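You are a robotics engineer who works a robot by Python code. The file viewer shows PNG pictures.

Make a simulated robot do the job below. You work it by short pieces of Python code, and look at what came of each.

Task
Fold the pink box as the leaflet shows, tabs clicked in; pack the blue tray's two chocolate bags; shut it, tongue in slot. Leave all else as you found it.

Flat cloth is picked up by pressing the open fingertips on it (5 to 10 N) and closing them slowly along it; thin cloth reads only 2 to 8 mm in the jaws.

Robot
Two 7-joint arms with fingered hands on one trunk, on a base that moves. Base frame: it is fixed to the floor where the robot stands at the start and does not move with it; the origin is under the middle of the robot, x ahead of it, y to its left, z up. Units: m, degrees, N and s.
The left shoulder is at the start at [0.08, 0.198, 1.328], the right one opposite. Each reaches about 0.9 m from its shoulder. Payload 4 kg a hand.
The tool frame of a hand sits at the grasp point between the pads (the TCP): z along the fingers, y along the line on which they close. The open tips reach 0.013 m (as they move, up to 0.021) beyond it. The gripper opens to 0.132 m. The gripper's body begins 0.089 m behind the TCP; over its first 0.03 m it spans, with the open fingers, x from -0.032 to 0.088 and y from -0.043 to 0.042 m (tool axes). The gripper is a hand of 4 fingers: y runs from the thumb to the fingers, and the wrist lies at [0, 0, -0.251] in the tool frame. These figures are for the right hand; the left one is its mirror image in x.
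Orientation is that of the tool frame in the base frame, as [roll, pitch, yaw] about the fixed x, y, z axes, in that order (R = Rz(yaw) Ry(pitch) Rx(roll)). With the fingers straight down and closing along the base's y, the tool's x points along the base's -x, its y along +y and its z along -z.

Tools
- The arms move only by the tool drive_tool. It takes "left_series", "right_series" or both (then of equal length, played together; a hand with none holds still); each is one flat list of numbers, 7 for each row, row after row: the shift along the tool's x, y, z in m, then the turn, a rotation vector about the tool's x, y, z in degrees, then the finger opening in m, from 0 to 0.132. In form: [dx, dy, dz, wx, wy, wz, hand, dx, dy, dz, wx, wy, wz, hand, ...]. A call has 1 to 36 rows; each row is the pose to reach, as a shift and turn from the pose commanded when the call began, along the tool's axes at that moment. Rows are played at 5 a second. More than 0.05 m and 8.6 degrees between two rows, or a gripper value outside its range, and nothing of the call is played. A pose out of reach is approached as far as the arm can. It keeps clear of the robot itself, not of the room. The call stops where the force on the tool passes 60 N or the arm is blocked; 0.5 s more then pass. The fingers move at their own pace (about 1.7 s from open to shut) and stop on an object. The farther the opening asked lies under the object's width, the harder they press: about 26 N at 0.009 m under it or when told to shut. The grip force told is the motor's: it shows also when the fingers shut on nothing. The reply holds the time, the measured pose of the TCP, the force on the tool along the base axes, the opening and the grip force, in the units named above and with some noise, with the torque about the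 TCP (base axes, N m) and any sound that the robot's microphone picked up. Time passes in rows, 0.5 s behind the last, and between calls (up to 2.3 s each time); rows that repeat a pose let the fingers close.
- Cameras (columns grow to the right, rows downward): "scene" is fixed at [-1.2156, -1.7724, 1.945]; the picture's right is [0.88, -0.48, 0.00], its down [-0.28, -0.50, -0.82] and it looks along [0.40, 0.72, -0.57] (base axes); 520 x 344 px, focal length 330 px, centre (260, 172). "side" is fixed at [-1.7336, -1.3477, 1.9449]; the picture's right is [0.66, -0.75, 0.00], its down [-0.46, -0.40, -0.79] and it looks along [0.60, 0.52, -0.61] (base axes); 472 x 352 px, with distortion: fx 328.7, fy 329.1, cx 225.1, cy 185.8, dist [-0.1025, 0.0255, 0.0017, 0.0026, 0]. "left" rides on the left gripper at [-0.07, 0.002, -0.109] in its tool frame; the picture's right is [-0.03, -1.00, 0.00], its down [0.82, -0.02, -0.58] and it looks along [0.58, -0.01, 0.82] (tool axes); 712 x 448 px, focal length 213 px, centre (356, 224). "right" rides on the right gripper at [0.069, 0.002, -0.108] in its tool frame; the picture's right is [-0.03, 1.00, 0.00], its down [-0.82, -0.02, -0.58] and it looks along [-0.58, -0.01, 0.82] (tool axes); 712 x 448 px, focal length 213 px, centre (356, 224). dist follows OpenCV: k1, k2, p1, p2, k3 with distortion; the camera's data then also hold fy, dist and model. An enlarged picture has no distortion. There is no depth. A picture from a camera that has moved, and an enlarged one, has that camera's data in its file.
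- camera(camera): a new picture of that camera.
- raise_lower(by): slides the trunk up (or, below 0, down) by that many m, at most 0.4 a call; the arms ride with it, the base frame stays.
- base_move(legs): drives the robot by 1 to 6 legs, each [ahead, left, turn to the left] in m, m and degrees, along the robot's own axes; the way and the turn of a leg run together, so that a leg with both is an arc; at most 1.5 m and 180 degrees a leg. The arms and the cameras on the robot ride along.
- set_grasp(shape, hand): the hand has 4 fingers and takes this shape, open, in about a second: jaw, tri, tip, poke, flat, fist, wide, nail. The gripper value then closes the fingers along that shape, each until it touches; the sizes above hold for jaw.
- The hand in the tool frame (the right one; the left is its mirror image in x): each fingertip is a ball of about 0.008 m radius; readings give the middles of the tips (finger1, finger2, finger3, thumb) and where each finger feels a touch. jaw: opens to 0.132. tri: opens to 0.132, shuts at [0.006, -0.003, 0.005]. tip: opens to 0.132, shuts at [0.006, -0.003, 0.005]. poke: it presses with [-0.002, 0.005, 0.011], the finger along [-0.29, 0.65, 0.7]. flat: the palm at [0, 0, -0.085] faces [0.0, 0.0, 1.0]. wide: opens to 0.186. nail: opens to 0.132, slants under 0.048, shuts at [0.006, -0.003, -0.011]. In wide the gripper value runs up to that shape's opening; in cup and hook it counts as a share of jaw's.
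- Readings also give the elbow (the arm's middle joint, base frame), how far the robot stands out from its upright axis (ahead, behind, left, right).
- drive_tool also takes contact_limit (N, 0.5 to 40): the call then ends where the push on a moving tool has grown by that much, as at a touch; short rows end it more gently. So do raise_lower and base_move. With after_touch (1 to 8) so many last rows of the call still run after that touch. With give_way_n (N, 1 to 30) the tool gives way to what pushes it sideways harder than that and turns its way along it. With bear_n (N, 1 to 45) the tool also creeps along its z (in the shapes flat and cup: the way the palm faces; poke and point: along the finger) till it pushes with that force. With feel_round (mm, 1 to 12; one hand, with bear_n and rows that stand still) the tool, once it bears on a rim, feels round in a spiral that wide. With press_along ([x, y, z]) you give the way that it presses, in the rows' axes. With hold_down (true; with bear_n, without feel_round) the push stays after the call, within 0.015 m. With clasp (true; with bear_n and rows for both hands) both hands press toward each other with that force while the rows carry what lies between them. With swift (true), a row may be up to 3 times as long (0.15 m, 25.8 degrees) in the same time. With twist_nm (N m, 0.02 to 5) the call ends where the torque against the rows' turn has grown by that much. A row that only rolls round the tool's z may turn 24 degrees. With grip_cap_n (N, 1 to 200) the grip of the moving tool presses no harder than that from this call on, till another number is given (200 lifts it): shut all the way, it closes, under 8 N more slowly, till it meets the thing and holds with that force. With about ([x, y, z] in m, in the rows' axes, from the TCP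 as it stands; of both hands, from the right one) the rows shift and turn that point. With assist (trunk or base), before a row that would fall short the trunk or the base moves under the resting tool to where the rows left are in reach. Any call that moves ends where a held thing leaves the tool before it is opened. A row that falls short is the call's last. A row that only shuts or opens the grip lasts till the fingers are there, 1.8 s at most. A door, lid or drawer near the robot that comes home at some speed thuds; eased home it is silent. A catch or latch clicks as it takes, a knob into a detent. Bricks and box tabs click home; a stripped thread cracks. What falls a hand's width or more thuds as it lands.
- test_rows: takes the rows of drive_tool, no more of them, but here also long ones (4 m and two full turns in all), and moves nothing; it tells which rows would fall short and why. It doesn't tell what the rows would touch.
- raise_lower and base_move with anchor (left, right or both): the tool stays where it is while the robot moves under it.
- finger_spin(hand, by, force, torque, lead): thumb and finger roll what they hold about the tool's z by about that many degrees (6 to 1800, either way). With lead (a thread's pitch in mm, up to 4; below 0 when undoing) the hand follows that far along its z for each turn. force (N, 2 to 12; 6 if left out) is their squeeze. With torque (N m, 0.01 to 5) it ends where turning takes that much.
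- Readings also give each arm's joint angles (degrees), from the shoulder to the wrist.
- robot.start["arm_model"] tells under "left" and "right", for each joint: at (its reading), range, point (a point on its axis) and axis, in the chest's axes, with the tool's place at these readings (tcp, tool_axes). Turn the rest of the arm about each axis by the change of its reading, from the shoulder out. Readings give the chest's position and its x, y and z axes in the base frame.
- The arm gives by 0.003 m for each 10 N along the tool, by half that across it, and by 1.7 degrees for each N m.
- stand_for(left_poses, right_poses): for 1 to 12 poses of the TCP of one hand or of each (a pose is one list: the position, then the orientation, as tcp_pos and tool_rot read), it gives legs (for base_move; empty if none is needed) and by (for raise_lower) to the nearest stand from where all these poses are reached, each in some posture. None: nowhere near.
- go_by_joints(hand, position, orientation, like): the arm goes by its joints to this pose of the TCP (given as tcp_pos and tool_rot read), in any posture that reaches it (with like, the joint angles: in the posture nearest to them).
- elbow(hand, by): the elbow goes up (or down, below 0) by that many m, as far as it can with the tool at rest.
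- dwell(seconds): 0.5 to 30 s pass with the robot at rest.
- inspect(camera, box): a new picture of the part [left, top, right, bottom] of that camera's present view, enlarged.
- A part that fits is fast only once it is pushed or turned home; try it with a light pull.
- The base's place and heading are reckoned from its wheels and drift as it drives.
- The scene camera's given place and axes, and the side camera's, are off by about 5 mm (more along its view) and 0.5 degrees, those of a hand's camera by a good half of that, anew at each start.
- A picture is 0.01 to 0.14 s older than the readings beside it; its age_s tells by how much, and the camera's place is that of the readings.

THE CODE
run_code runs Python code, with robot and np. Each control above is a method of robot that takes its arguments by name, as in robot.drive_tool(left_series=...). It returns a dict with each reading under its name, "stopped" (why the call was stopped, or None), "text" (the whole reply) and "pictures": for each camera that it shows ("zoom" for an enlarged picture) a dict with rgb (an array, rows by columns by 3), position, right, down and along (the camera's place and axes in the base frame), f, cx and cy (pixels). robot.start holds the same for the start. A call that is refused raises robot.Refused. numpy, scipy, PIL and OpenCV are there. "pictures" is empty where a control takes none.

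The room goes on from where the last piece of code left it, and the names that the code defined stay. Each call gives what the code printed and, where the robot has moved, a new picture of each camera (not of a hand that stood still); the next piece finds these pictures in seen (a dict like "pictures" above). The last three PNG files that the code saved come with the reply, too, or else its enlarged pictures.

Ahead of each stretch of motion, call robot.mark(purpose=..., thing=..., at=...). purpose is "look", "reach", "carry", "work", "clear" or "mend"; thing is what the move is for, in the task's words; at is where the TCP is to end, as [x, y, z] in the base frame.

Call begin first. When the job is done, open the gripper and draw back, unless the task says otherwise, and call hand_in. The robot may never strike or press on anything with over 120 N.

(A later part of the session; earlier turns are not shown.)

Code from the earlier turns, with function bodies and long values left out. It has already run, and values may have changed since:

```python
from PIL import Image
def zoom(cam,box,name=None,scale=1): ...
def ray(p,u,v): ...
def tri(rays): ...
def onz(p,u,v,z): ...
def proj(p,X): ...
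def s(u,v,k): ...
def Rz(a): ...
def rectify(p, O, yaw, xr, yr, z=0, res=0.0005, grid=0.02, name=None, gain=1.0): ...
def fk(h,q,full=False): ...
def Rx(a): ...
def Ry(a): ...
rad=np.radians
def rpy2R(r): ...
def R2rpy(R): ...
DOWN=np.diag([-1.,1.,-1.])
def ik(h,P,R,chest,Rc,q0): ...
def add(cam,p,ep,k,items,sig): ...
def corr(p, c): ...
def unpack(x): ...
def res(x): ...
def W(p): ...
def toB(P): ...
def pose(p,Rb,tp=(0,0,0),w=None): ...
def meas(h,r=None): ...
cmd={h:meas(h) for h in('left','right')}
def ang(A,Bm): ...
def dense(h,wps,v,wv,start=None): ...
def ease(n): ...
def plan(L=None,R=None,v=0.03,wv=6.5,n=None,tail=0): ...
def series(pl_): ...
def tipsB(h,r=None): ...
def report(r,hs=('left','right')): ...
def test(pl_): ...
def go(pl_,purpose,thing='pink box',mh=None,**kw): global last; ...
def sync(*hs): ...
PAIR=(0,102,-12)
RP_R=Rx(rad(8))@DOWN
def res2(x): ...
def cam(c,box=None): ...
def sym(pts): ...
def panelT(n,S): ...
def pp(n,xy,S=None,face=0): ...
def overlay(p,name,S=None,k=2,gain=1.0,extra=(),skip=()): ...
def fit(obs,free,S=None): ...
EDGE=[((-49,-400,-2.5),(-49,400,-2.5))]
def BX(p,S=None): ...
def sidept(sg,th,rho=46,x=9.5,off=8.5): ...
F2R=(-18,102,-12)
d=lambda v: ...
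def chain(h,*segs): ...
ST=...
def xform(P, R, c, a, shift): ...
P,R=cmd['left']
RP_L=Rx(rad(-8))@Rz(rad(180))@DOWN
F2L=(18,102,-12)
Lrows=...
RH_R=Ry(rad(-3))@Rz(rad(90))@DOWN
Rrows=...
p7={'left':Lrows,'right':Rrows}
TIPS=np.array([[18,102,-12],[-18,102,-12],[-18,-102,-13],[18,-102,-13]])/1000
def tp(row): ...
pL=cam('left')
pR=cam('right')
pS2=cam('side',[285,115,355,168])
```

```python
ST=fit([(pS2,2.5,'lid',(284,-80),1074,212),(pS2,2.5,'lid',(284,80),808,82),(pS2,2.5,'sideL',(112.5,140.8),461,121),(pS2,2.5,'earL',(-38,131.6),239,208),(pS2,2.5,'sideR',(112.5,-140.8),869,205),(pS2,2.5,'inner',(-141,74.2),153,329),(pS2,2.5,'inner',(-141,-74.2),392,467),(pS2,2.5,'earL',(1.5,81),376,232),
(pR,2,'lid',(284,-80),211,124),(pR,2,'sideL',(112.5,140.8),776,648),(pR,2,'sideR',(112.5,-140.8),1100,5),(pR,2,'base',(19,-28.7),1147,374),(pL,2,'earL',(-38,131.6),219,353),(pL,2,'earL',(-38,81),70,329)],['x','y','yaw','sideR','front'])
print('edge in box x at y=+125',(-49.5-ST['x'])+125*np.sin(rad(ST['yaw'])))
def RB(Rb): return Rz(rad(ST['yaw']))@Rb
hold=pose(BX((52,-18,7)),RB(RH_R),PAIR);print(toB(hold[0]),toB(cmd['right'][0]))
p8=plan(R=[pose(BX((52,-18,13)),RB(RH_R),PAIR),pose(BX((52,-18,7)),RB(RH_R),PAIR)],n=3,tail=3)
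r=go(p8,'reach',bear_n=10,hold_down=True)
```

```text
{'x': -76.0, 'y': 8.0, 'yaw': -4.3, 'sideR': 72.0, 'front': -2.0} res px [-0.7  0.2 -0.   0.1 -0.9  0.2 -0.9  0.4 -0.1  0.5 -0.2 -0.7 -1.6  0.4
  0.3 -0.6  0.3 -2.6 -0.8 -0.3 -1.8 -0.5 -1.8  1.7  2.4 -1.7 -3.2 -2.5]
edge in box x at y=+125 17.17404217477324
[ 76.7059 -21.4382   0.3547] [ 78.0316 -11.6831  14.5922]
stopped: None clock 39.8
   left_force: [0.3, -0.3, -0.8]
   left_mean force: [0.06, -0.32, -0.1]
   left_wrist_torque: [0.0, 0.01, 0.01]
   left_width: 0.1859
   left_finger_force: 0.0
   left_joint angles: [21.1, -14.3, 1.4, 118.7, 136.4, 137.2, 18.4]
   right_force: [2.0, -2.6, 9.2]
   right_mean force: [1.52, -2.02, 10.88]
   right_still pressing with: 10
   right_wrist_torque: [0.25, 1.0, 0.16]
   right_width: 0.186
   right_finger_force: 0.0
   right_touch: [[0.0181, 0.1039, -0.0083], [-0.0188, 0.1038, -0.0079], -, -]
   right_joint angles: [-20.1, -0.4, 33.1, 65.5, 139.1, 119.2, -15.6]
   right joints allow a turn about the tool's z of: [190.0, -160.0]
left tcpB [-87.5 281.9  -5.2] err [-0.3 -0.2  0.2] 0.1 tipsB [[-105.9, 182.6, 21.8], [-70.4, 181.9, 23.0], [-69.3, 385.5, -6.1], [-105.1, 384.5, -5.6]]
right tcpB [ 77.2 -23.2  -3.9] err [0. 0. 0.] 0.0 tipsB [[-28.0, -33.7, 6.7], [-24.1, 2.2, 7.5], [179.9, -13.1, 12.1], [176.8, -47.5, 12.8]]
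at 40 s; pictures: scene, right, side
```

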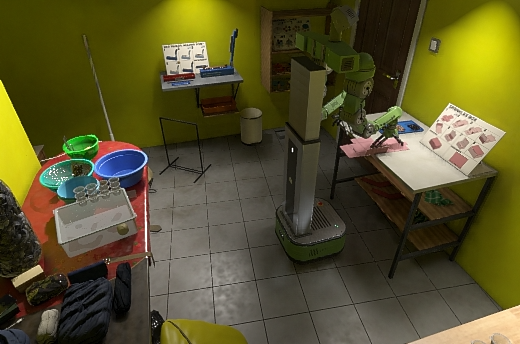

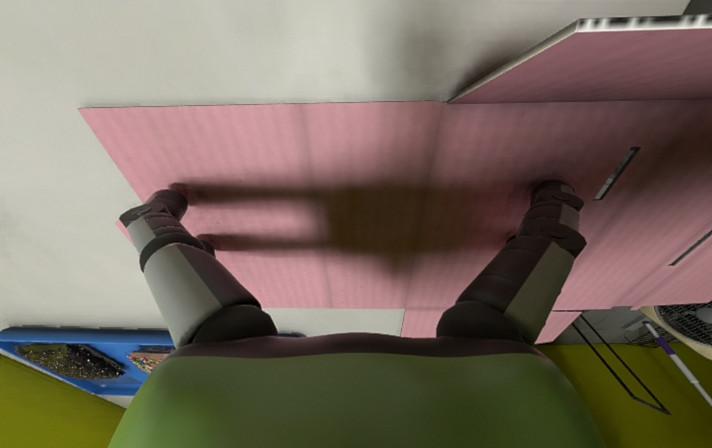

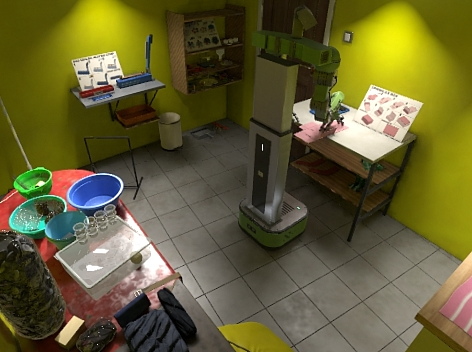

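```python
def Lpt(q,bx=-66.5):
    q=np.array(q);q[0]=bx;return q
pts=[Lpt(BX((1,166,-8))),Lpt(BX((1,146,-26))),Lpt(BX((1,127,-25)))]+[Lpt(sidept(1,t,x=1)) for t in (-5,10,25)]+[sidept(1,t,x=x_,rho=48) for t,x_ in ((40,3),(55,5),(70,6),(85,7),(100,7),(118,7))]
p9=plan(L=[pose(q,RP_L,F2L)+((0.018,) if i<3 else (0.012,)) for i,q in enumerate(pts)])
t=robot.test_rows(**series(p9));print(t['text'][:200])
if 'every row' in t['text']:
    r=go(p9,'work')
    p10=plan(L=[pose(sidept(1,t,x=7,rho=48),RP_L,F2L) for t in (128,138,148,158)],n=12)
    r=go(p10,'work',contact_limit=2.5)
    q=tipsB('left')[1];R_,t_=panelT('base',ST);q=R_.T@(q-t_);dy,dz=q[1]-78.5,q[2]+1.25
    print('finger angle',np.degrees(np.arctan2(dz,dy)+np.arcsin(8.5/np.hypot(dy,dz))))
    ST['sideL']=140
pL=cam('left');pR=cam('right');pS2=cam('side',[285,115,355,168])
overlay(pL,'a.png',extra=EDGE);overlay(pR,'b.png',extra=EDGE,gain=1.3);overlay(pS2,'c.png',k=2.5,gain=1.3)
```

```text
every row is in reach
left fingertips at the last pose, as now bent (base frame): [[0.287, -0.385, 0.846], [0.322, -0.393, 0.846], [0.364, -0.193, 0.818], [0.328, -0.188, 0.819]]
stopped: None clock 43.5
   left_force: [0.0, 0.7, 0.3]
   left_wrist_torque: [-0.04, 0.02, 0.03]
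   left_width: 0.1858
   left_finger_force: 0.1
   left_touch: [-, [0.014, 0.113, -0.0118], -, -]
   left_joint angles: [-4.4, -16.0, 3.5, 122.4, 133.9, 140.7, 42.2]
   right_force: [0.5, -1.1, 7.8]
   right_still pressing with: 10
   right_wrist_torque: [0.29, 0.85, 0.18]
   right_width: 0.186
   right_finger_force: 0.1
   right_touch: [[0.0182, 0.1043, -0.0079], [-0.0183, 0.1034, -0.0083], -, -]
   right_joint angles: [-20.2, -0.5, 33.2, 65.6, 139.1, 119.3, -15.6]
   left joints allow a turn about the tool's z of: [220.0, -130.0]
left tcpB [-81.8 168.4  18.5] err [ 0.5 -1.8 -0.6] 0.35 tipsB [[-98.7, 68.9, 45.5], [-63.4, 67.5, 46.4], [-64.4, 272.1, 17.5], [-100.2, 270.8, 18.8]]
right tcpB [ 77.  -22.2  -4.5] err [-0.2  1.  -0.6] 0.17 tipsB [[-27.2, -33.3, 6.8], [-24.9, 3.0, 5.6], [179.6, -12.0, 11.7], [176.6, -46.3, 12.3]]
stopped: stopped in row 7 (left hand): the force on the tool changed by as much as was asked; the commanded pose now lies on the row's line, as far along as the tool got clock 45.4
   left_force: [0.5, 2.1, 1.8]
   left_wrist_torque: [-0.2, 0.03, -0.06]
   left_width: 0.1858
   left_finger_force: 0.0
   left_touch: [[-0.0208, 0.1087, -0.0092], [0.0178, 0.1048, -0.0046], -, -]
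   left_joint angles: [-7.3, -15.6, 2.4, 121.8, 136.4, 137.5, 47.2]
   right_force: [0.1, -1.9, 10.7]
   right_still pressing with: 10
   right_wrist_torque: [0.25, 1.01, 0.15]
   right_width: 0.1859
   right_finger_force: 0.1
   right_touch: [[0.0183, 0.1029, -0.0067], [-0.0182, 0.1029, -0.0064], -, -]
   right_joint angles: [-20.2, -0.4, 33.2, 65.4, 139.0, 119.5, -15.6]
   left joints allow a turn about the tool's z of: [220.0, -120.0]
   stopped in row 7 (left hand): the force on the tool changed by as much as was asked; the commanded pose now lies on the row's line, as far along as the tool got
left tcpB [-84.4 155.5  11.5] err [0. 0. 0.] 0.0 tipsB [[-101.5, 56.1, 39.1], [-66.7, 57.0, 36.7], [-66.9, 259.2, 10.0], [-102.7, 257.9, 11.3]]
right tcpB [ 77.2 -21.5  -4.4] err [ 0.   1.7 -0.5] 0.24 tipsB [[-26.1, -31.6, 6.5], [-24.6, 4.1, 6.0], [180.0, -11.5, 11.3], [176.8, -45.8, 12.1]]
finger angle 137.64489732874347
at 45 s; pictures: scene, left, side, a.png, b.png, c.png
```

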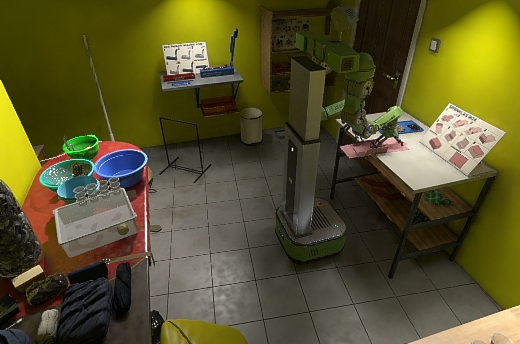

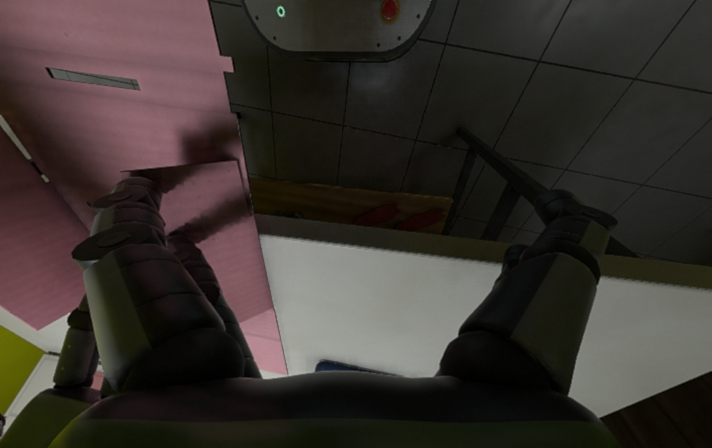

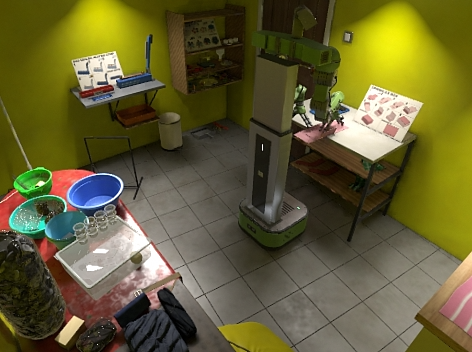

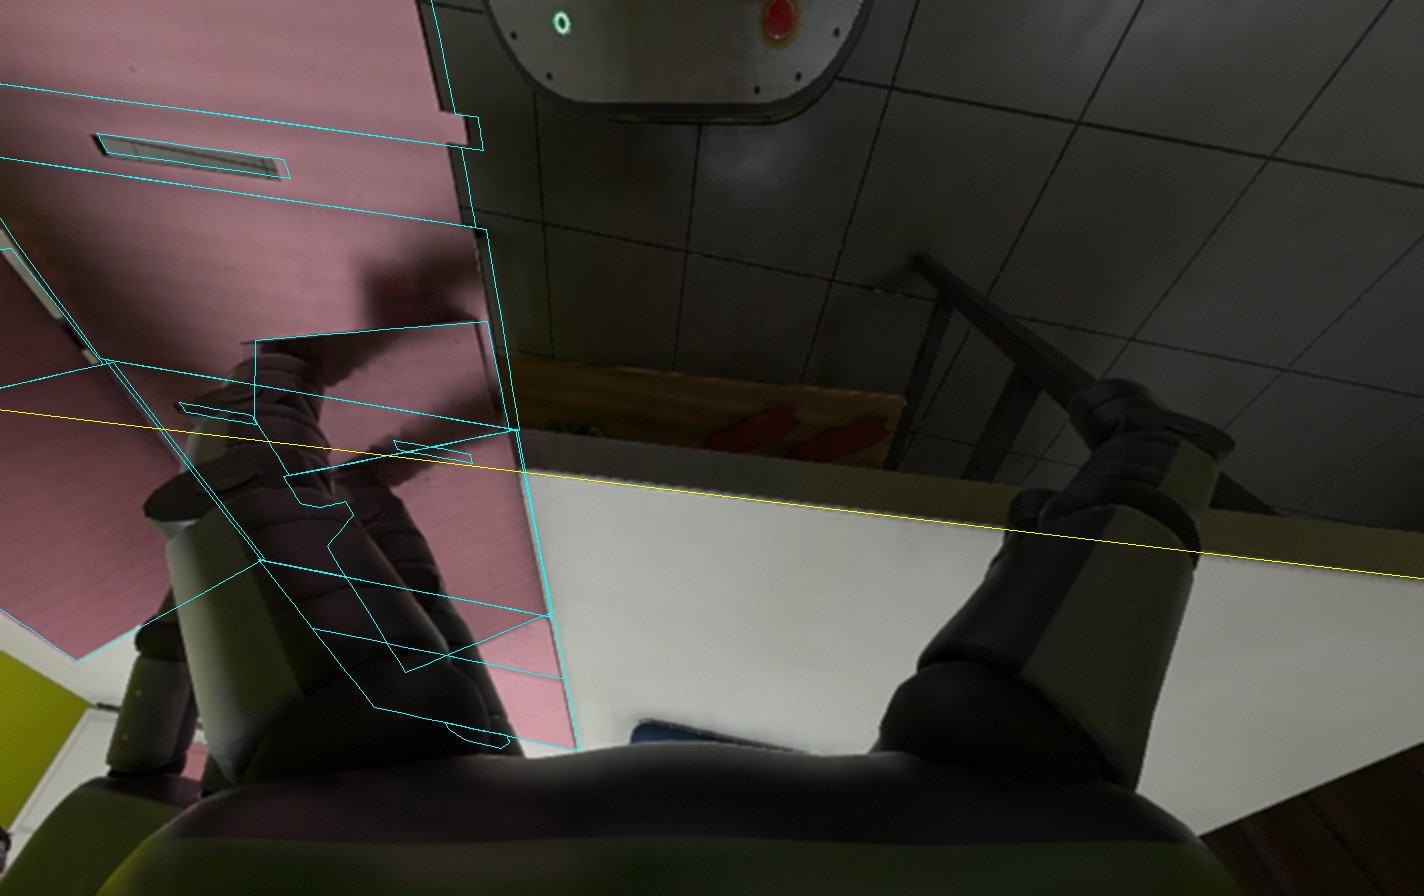

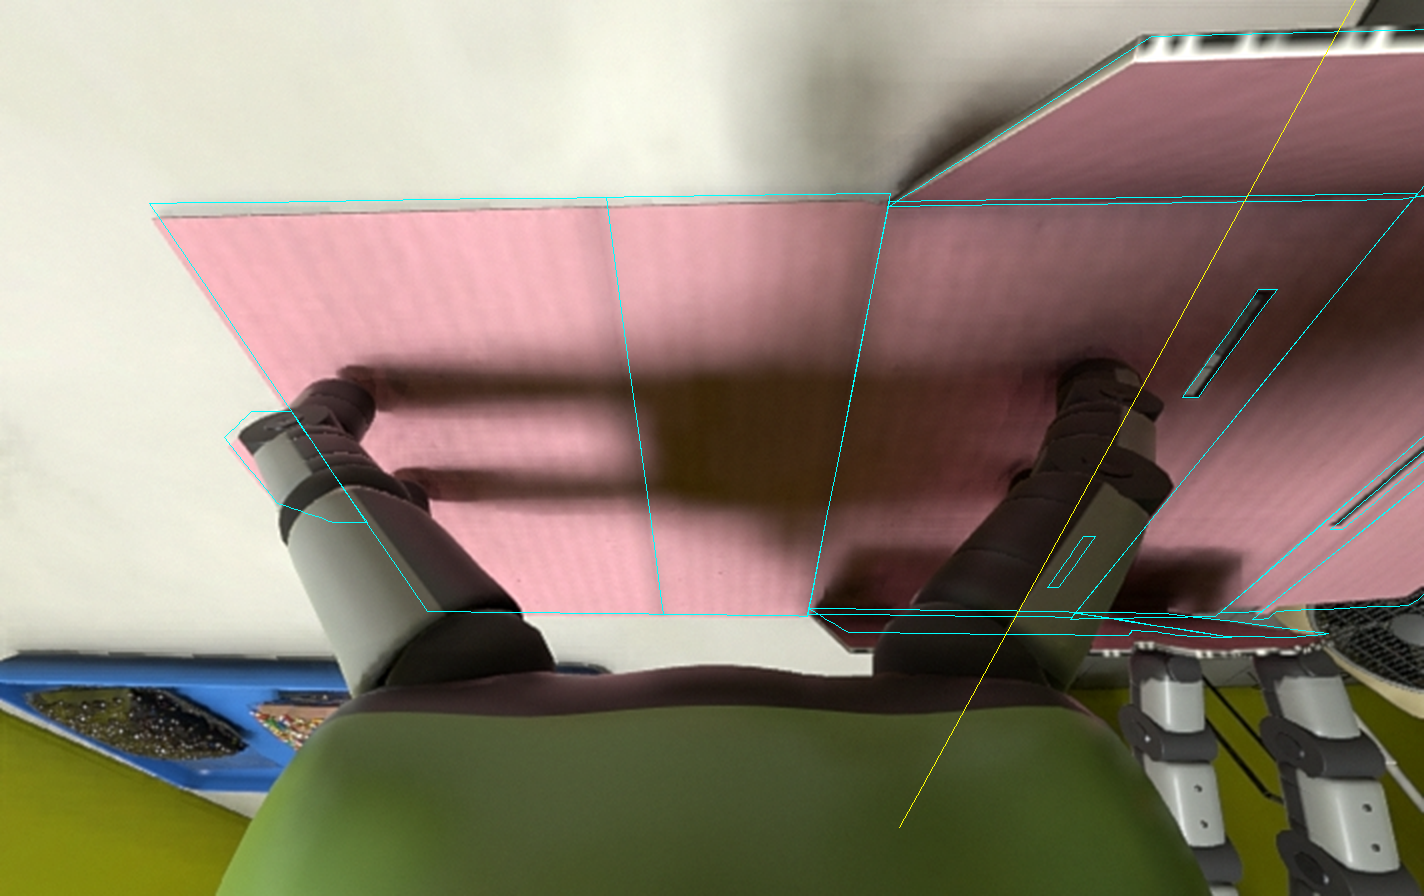

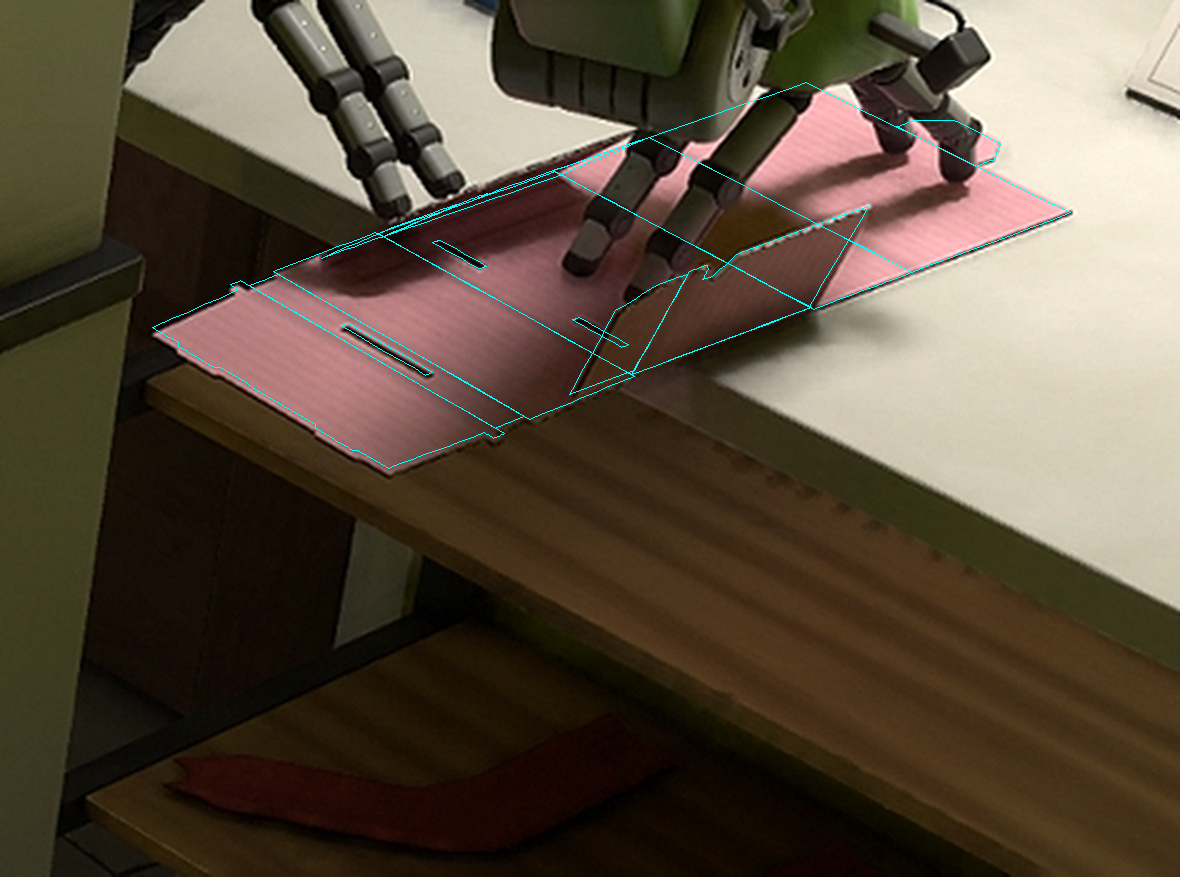

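```python
robot.mark(purpose='work',thing='pink box',at=[float(a) for a in cmd['left'][0]])
r=robot.dwell(seconds=4);last=r;report(r)
p11=plan(L=[pose(sidept(1,t,x=7,rho=50),RP_L,F2L) for t in (115,90,70,58)],v=0.016)
r=go(p11,'work')
ST['sideL']=72;ST['front']=-2
pL=cam('left',[0,60,330,400]);pR=cam('right');pS2=cam('side',[290,118,345,160])
overlay(pL,'a.png',extra=EDGE,gain=1.4);overlay(pS2,'c.png',k=2.5,gain=1.3)
```

```text
stopped: None clock 49.4
   left_force: [0.9, 2.3, 0.5]
   left_mean force: [0.28, 1.47, 1.35]
   left_wrist_torque: [-0.12, 0.04, 0.0]
   left_width: 0.1859
   left_finger_force: 0.1
   left_touch: [[-0.0179, 0.1087, -0.009], [0.0182, 0.1039, -0.0065], -, -]
   left_joint angles: [-7.3, -15.5, 2.4, 121.8, 136.3, 137.5, 47.2]
   right_force: [0.7, -2.2, 10.8]
   right_mean force: [-0.23, -1.43, 10.52]
   right_still pressing with: 10
   right_wrist_torque: [0.3, 1.05, 0.13]
   right_width: 0.186
   right_finger_force: 0.0
   right_touch: [[0.0181, 0.1032, -0.0065], [-0.0179, 0.103, -0.0072], -, -]
   right_joint angles: [-20.2, -0.4, 33.1, 65.4, 139.0, 119.4, -15.6]
left tcpB [-84.4 155.7  11.3] err [ 0.1  0.2 -0.2] 0.1 tipsB [[-102.1, 54.2, 40.9], [-65.5, 55.9, 36.6], [-66.9, 259.4, 9.9], [-102.7, 258.1, 11.3]]
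right tcpB [ 77.4 -21.2  -4.5] err [ 0.2  2.  -0.6] 0.22 tipsB [[-26.4, -31.4, 6.2], [-24.5, 4.2, 5.9], [180.1, -11.1, 11.2], [177.0, -45.4, 12.0]]
stopped: None clock 51.0
   left_force: [-0.9, 0.0, 0.2]
   left_wrist_torque: [0.04, 0.04, 0.01]
   left_width: 0.1857
   left_finger_force: 0.1
   left_joint angles: [6.5, -15.6, 4.7, 119.7, 133.2, 141.7, 30.4]
   right_force: [-0.2, -1.2, 10.4]
   right_still pressing with: 10
   right_wrist_torque: [0.3, 1.06, 0.14]
   right_width: 0.1859
   right_finger_force: 0.1
   right_touch: [[0.0173, 0.1028, -0.0065], [-0.0184, 0.1024, -0.0079], -, -]
   right_joint angles: [-20.2, -0.3, 33.2, 65.4, 139.1, 119.5, -15.6]
   left joints allow a turn about the tool's z of: [210.0, -140.0]
left tcpB [-78.5 218.4  11.9] err [ 0.2 -0.4  1.3] 0.37 tipsB [[-96.2, 120.2, 38.3], [-60.3, 123.4, 34.2], [-61.0, 322.1, 10.7], [-96.8, 320.8, 12.1]]
right tcpB [ 77.3 -21.   -4.5] err [ 0.1  2.2 -0.6] 0.22 tipsB [[-26.7, -31.8, 6.9], [-23.9, 3.8, 7.2], [180.0, -10.9, 11.1], [176.9, -45.3, 11.8]]
at 51 s; pictures: scene, left, side, a.png, c.png
```

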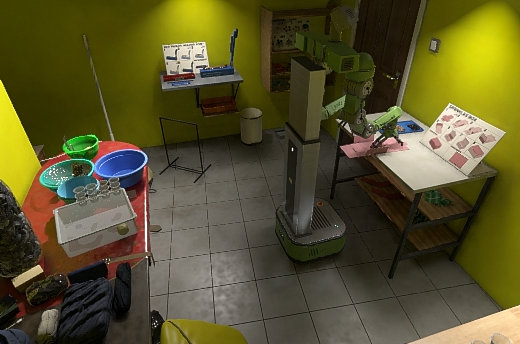

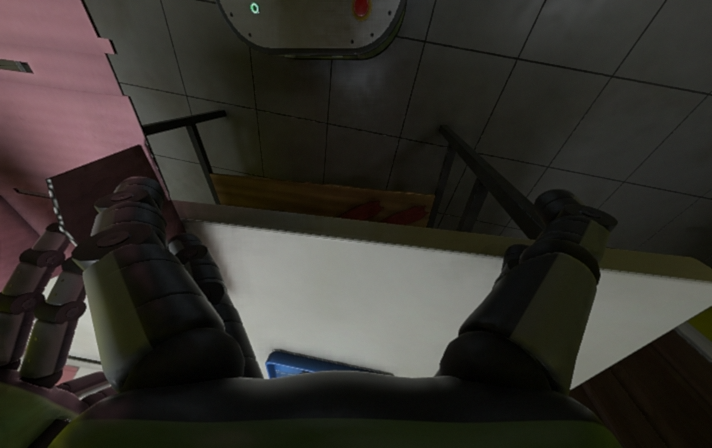

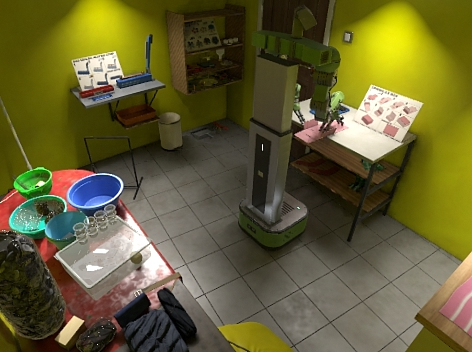

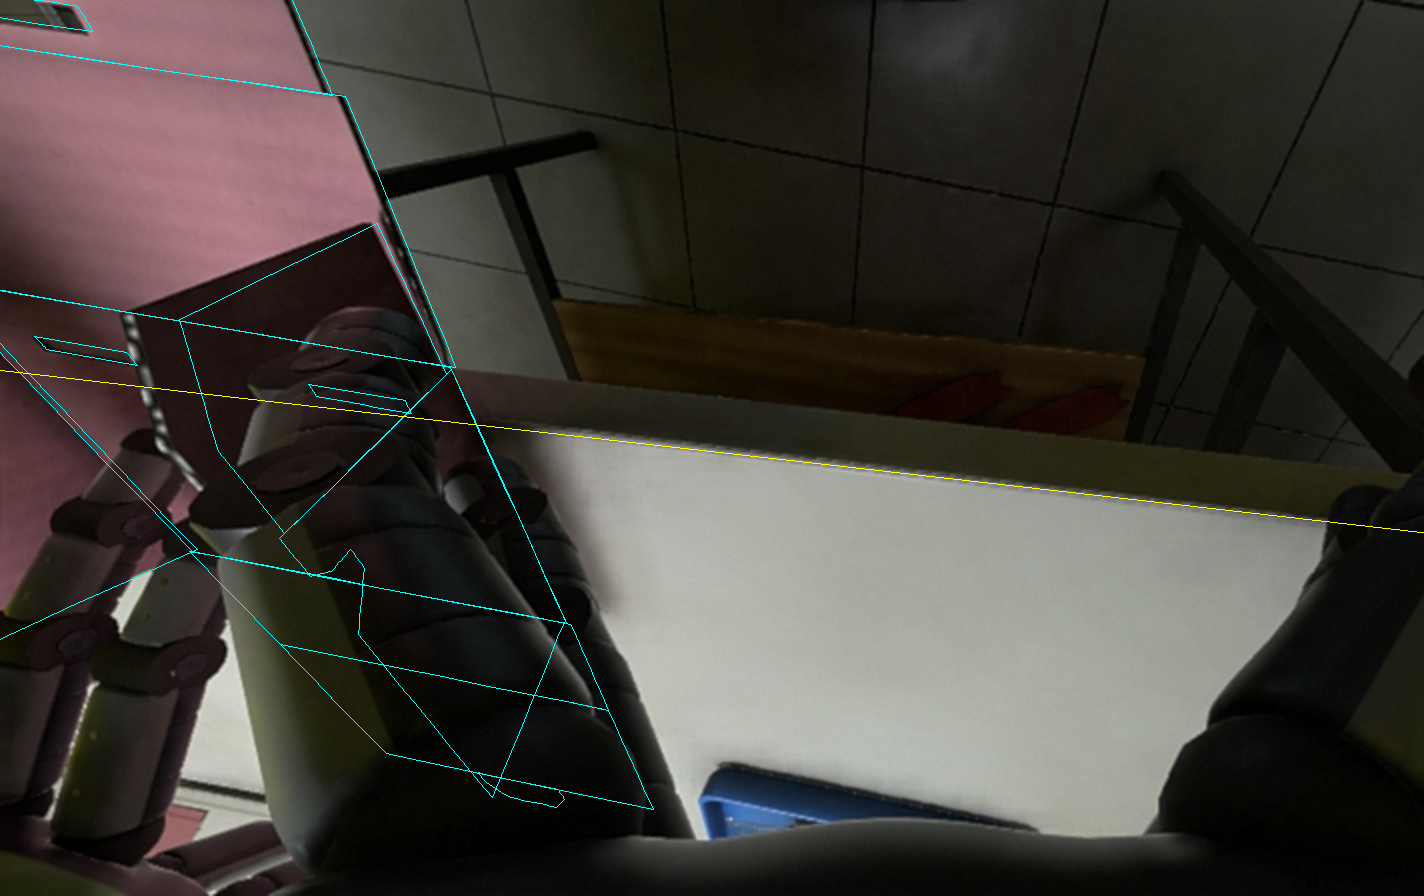

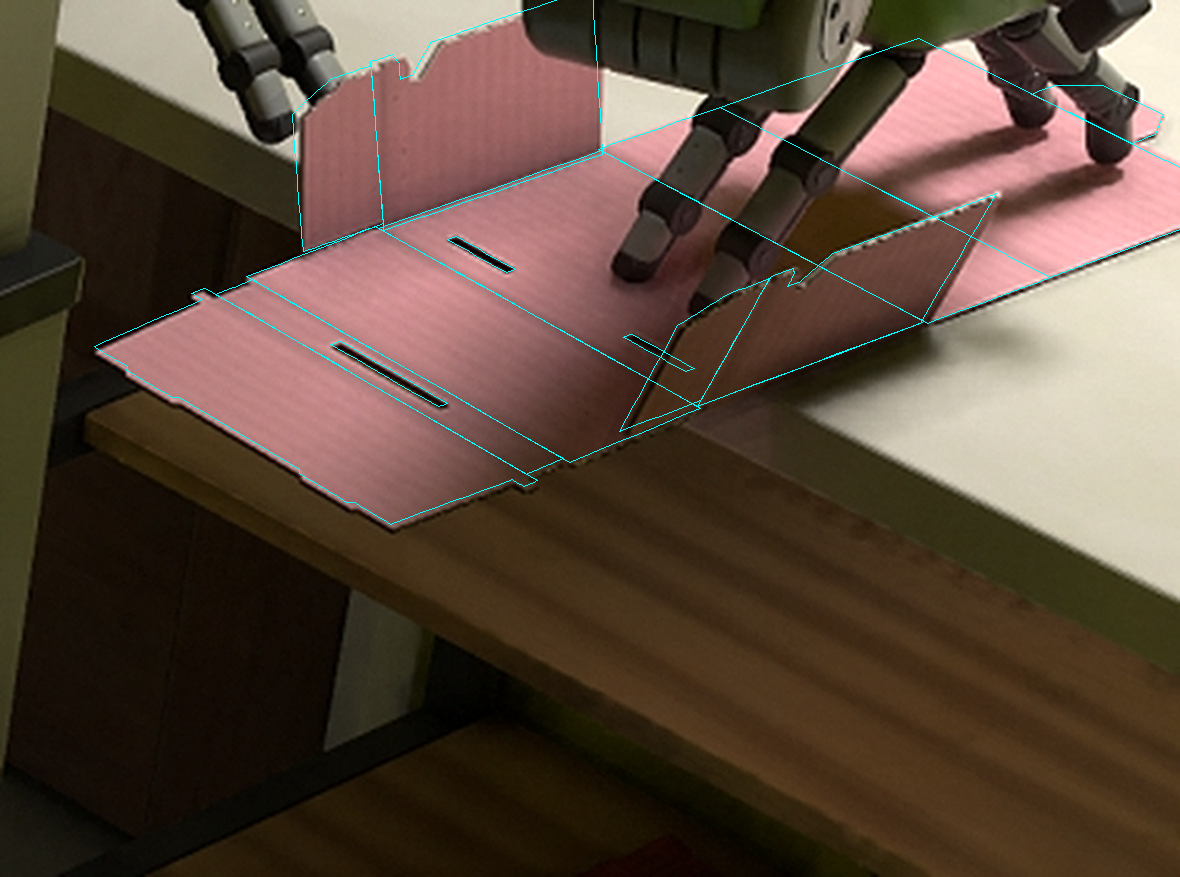

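```python
pS=cam('scene',[338,128,393,166]);overlay(pS,'b.png',k=2.5,gain=1.3)
ST=fit([(pS2,2.5,'sideL',(31,140.8),441,43),(pS2,2.5,'earL',(-38,131.6),304,118),(pL,2,'earL',(-38,131.6),122,313),(pS2,2.5,'sideL',(15,131),407,79)],['sideL','earL'])
overlay(pS2,'c.png',k=2.5,gain=1.3)
```

```text
{'sideL': 76.9, 'earL': 4.3} res px [ 0.2  0.4  1.4 -0.3  0.4  2.5  1.   0.9]
at 51 s; pictures: b.png, c.png
```

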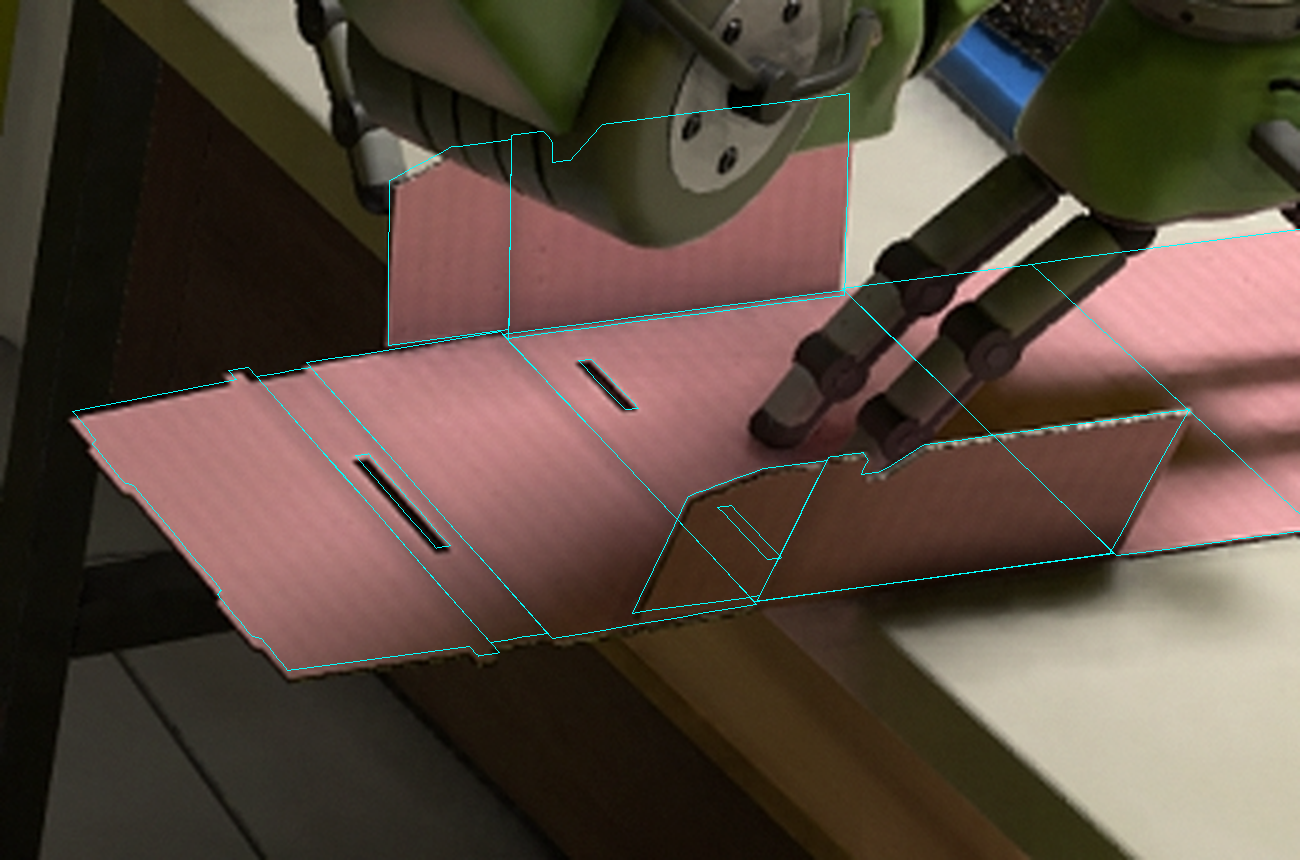

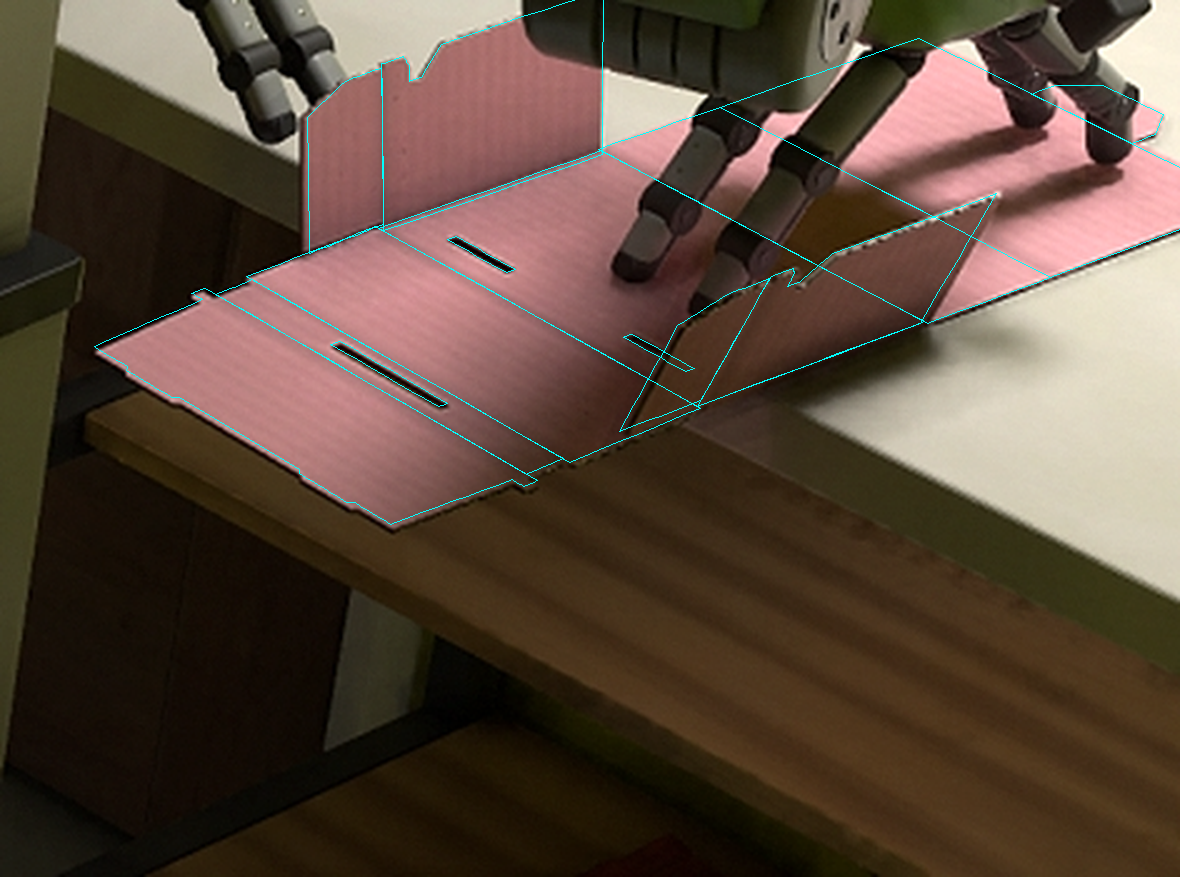

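```python
def earpt(sg,e,side,h=18,rho=29,off=8.5):
    a=rad(side);u=np.array([0,sg*np.cos(a),np.sin(a)]);n=np.array([0,-sg*np.sin(a),np.cos(a)]);X=np.array([1.,0,0]);e=rad(e)
    return BX(np.array([1.5,sg*78.5,-1.25])+h*u+rho*(-X*np.cos(e)+n*np.sin(e))+off*(-n*np.cos(e)-X*np.sin(e)))
def inbox(q,S=None):
    R_,t_=panelT('base',S or ST);return (np.array(q)-t_)@R_
def HL(yaw,tilt=0): return RB(Rz(rad(yaw))@Rx(rad(-tilt))@Rz(rad(180))@DOWN)
wps=[pose(BX((-14,118,24)),HL(14,5),F2L),pose(BX((-28,104,17)),HL(30,2),F2L)]
for e,yw,sd in ((0,40,77),(25,50,79),(50,58,80),(75,66,79),(100,74,76),(120,80,73),(138,84,70)):
    wps.append(pose(earpt(1,e,sd),HL(yw),F2L)+(0.010,))
p12=plan(L=wps,v=0.015,tail=8)
for row in p12['left'][:-8]:print(np.round(inbox(tp(row))).tolist())
_=test(p12)
```

```text
[[3.0, 114.0, 34.0], [-33.0, 111.0, 34.0], [-54.0, 312.0, 8.0], [-18.0, 316.0, 8.0]]
[[-4.0, 117.0, 29.0], [-40.0, 112.0, 30.0], [-71.0, 312.0, 7.0], [-36.0, 318.0, 7.0]]
[[-12.0, 118.0, 25.0], [-47.0, 110.0, 25.0], [-91.0, 309.0, 7.0], [-56.0, 317.0, 7.0]]
[[-17.0, 117.0, 22.0], [-52.0, 106.0, 22.0], [-112.0, 301.0, 8.0], [-77.0, 311.0, 8.0]]
[[-23.0, 112.0, 20.0], [-56.0, 99.0, 20.0], [-132.0, 287.0, 9.0], [-99.0, 301.0, 9.0]]
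[[-27.0, 107.0, 18.0], [-59.0, 90.0, 18.0], [-151.0, 272.0, 10.0], [-119.0, 289.0, 10.0]]
[[-28.0, 103.0, 17.0], [-59.0, 84.0, 17.0], [-165.0, 259.0, 11.0], [-134.0, 277.0, 11.0]]
[[-29.0, 98.0, 16.0], [-58.0, 78.0, 16.0], [-174.0, 246.0, 13.0], [-144.0, 266.0, 13.0]]
[[-28.0, 94.0, 15.0], [-56.0, 72.0, 15.0], [-181.0, 233.0, 14.0], [-153.0, 255.0, 14.0]]
[[-28.0, 89.0, 15.0], [-55.0, 66.0, 15.0], [-189.0, 219.0, 16.0], [-162.0, 243.0, 16.0]]
[[-28.0, 85.0, 15.0], [-54.0, 60.0, 15.0], [-196.0, 206.0, 16.0], [-171.0, 231.0, 16.0]]
[[-29.0, 81.0, 16.0], [-53.0, 54.0, 16.0], [-203.0, 192.0, 17.0], [-179.0, 219.0, 17.0]]
[[-28.0, 77.0, 17.0], [-51.0, 49.0, 17.0], [-209.0, 179.0, 18.0], [-186.0, 206.0, 18.0]]
[[-27.0, 72.0, 18.0], [-48.0, 43.0, 18.0], [-213.0, 164.0, 19.0], [-191.0, 193.0, 19.0]]
[[-25.0, 67.0, 19.0], [-45.0, 37.0, 19.0], [-215.0, 150.0, 20.0], [-195.0, 180.0, 20.0]]
[[-22.0, 63.0, 20.0], [-40.0, 32.0, 20.0], [-216.0, 135.0, 21.0], [-198.0, 166.0, 21.0]]
[[-18.0, 60.0, 21.0], [-34.0, 27.0, 21.0], [-216.0, 120.0, 22.0], [-200.0, 152.0, 22.0]]
[[-14.0, 56.0, 21.0], [-28.0, 23.0, 21.0], [-215.0, 105.0, 22.0], [-201.0, 138.0, 22.0]]
[[-8.0, 55.0, 23.0], [-20.0, 21.0, 23.0], [-212.0, 89.0, 24.0], [-200.0, 123.0, 24.0]]
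[[-1.0, 54.0, 24.0], [-11.0, 19.0, 24.0], [-208.0, 74.0, 25.0], [-198.0, 109.0, 25.0]]
[[6.0, 55.0, 24.0], [-1.0, 19.0, 24.0], [-201.0, 60.0, 25.0], [-194.0, 95.0, 25.0]]
[[13.0, 58.0, 25.0], [8.0, 22.0, 25.0], [-194.0, 50.0, 26.0], [-189.0, 86.0, 26.0]]
[[17.0, 60.0, 24.0], [14.0, 25.0, 24.0], [-189.0, 46.0, 25.0], [-186.0, 82.0, 25.0]]
every row is in reach
left fingertips at the last pose, as now bent (base frame): [[0.318, -0.43, 0.824], [0.329, -0.396, 0.821], [0.143, -0.319, 0.826], [0.131, -0.354, 0.826]]
at 51 s; pictures: scene, side
```

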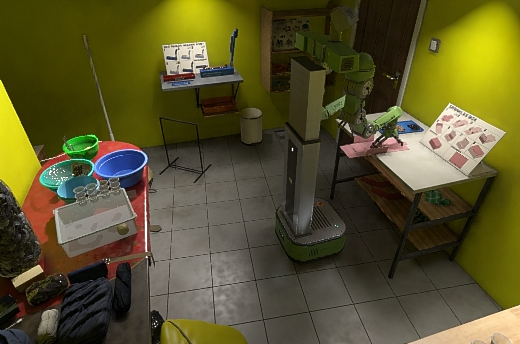

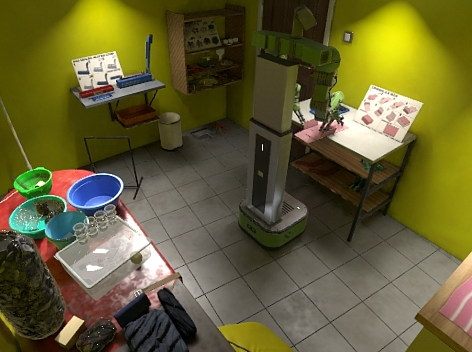

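```python
r=go(p12,'work')
print(inbox(tipsB('left')))
S1=dict(ST,earL=135,sideL=72)
pL=cam('left',[0,60,330,400]);pS2=cam('side',[290,118,345,160]);pS=cam('scene',[338,128,393,166])
overlay(pL,'a.png',S1,gain=1.4);overlay(pS2,'c.png',S1,k=2.5,gain=1.3);overlay(pS,'b.png',S1,k=2.5,gain=1.3)
```

```text
stopped: None clock 57.6
   left_force: [-0.5, -0.2, 0.4]
   left_mean force: [-0.27, -0.31, 0.08]
   left_wrist_torque: [-0.01, 0.01, 0.02]
   left_width: 0.1857
   left_finger_force: 0.2
   left_touch: [-, [0.0232, 0.1174, -0.0212], -, -]
   left_joint angles: [-41.8, -17.5, 0.3, 126.1, 125.0, 141.0, 155.8]
   right_force: [1.1, -0.8, 10.5]
   right_mean force: [-0.15, -0.94, 10.52]
   right_still pressing with: 10
   right_wrist_torque: [0.29, 1.04, 0.15]
   right_width: 0.1859
   right_finger_force: 0.1
   right_touch: [[0.018, 0.1024, -0.0073], [-0.0184, 0.1022, -0.0075], -, -]
   right_joint angles: [-20.2, -0.3, 33.1, 65.3, 139.1, 119.5, -15.6]
   left joints allow a turn about the tool's z of: [340.0, -10.0]
left tcpB [-157.3   67.5   11.9] err [ 0.4 -0.1 -0.6] 0.55 tipsB [[-61.3, 31.6, 23.8], [-43.0, 64.7, 34.3], [-255.3, 103.1, 25.7], [-260.3, 67.6, 26.5]]
right tcpB [ 77.2 -21.2  -4.5] err [-0.   2.  -0.6] 0.24 tipsB [[-27.2, -30.4, 6.2], [-24.0, 3.9, 7.2], [179.9, -11.2, 11.1], [176.8, -45.6, 11.8]]
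[[  12.9231   24.5988   23.781 ]
 [  28.6764   58.9711   34.2516]
 [-185.8831   81.4264   25.7066]
 [-188.2681   45.6739   26.4896]]
at 58 s; pictures: scene, left, side, a.png, c.png, b.png
```

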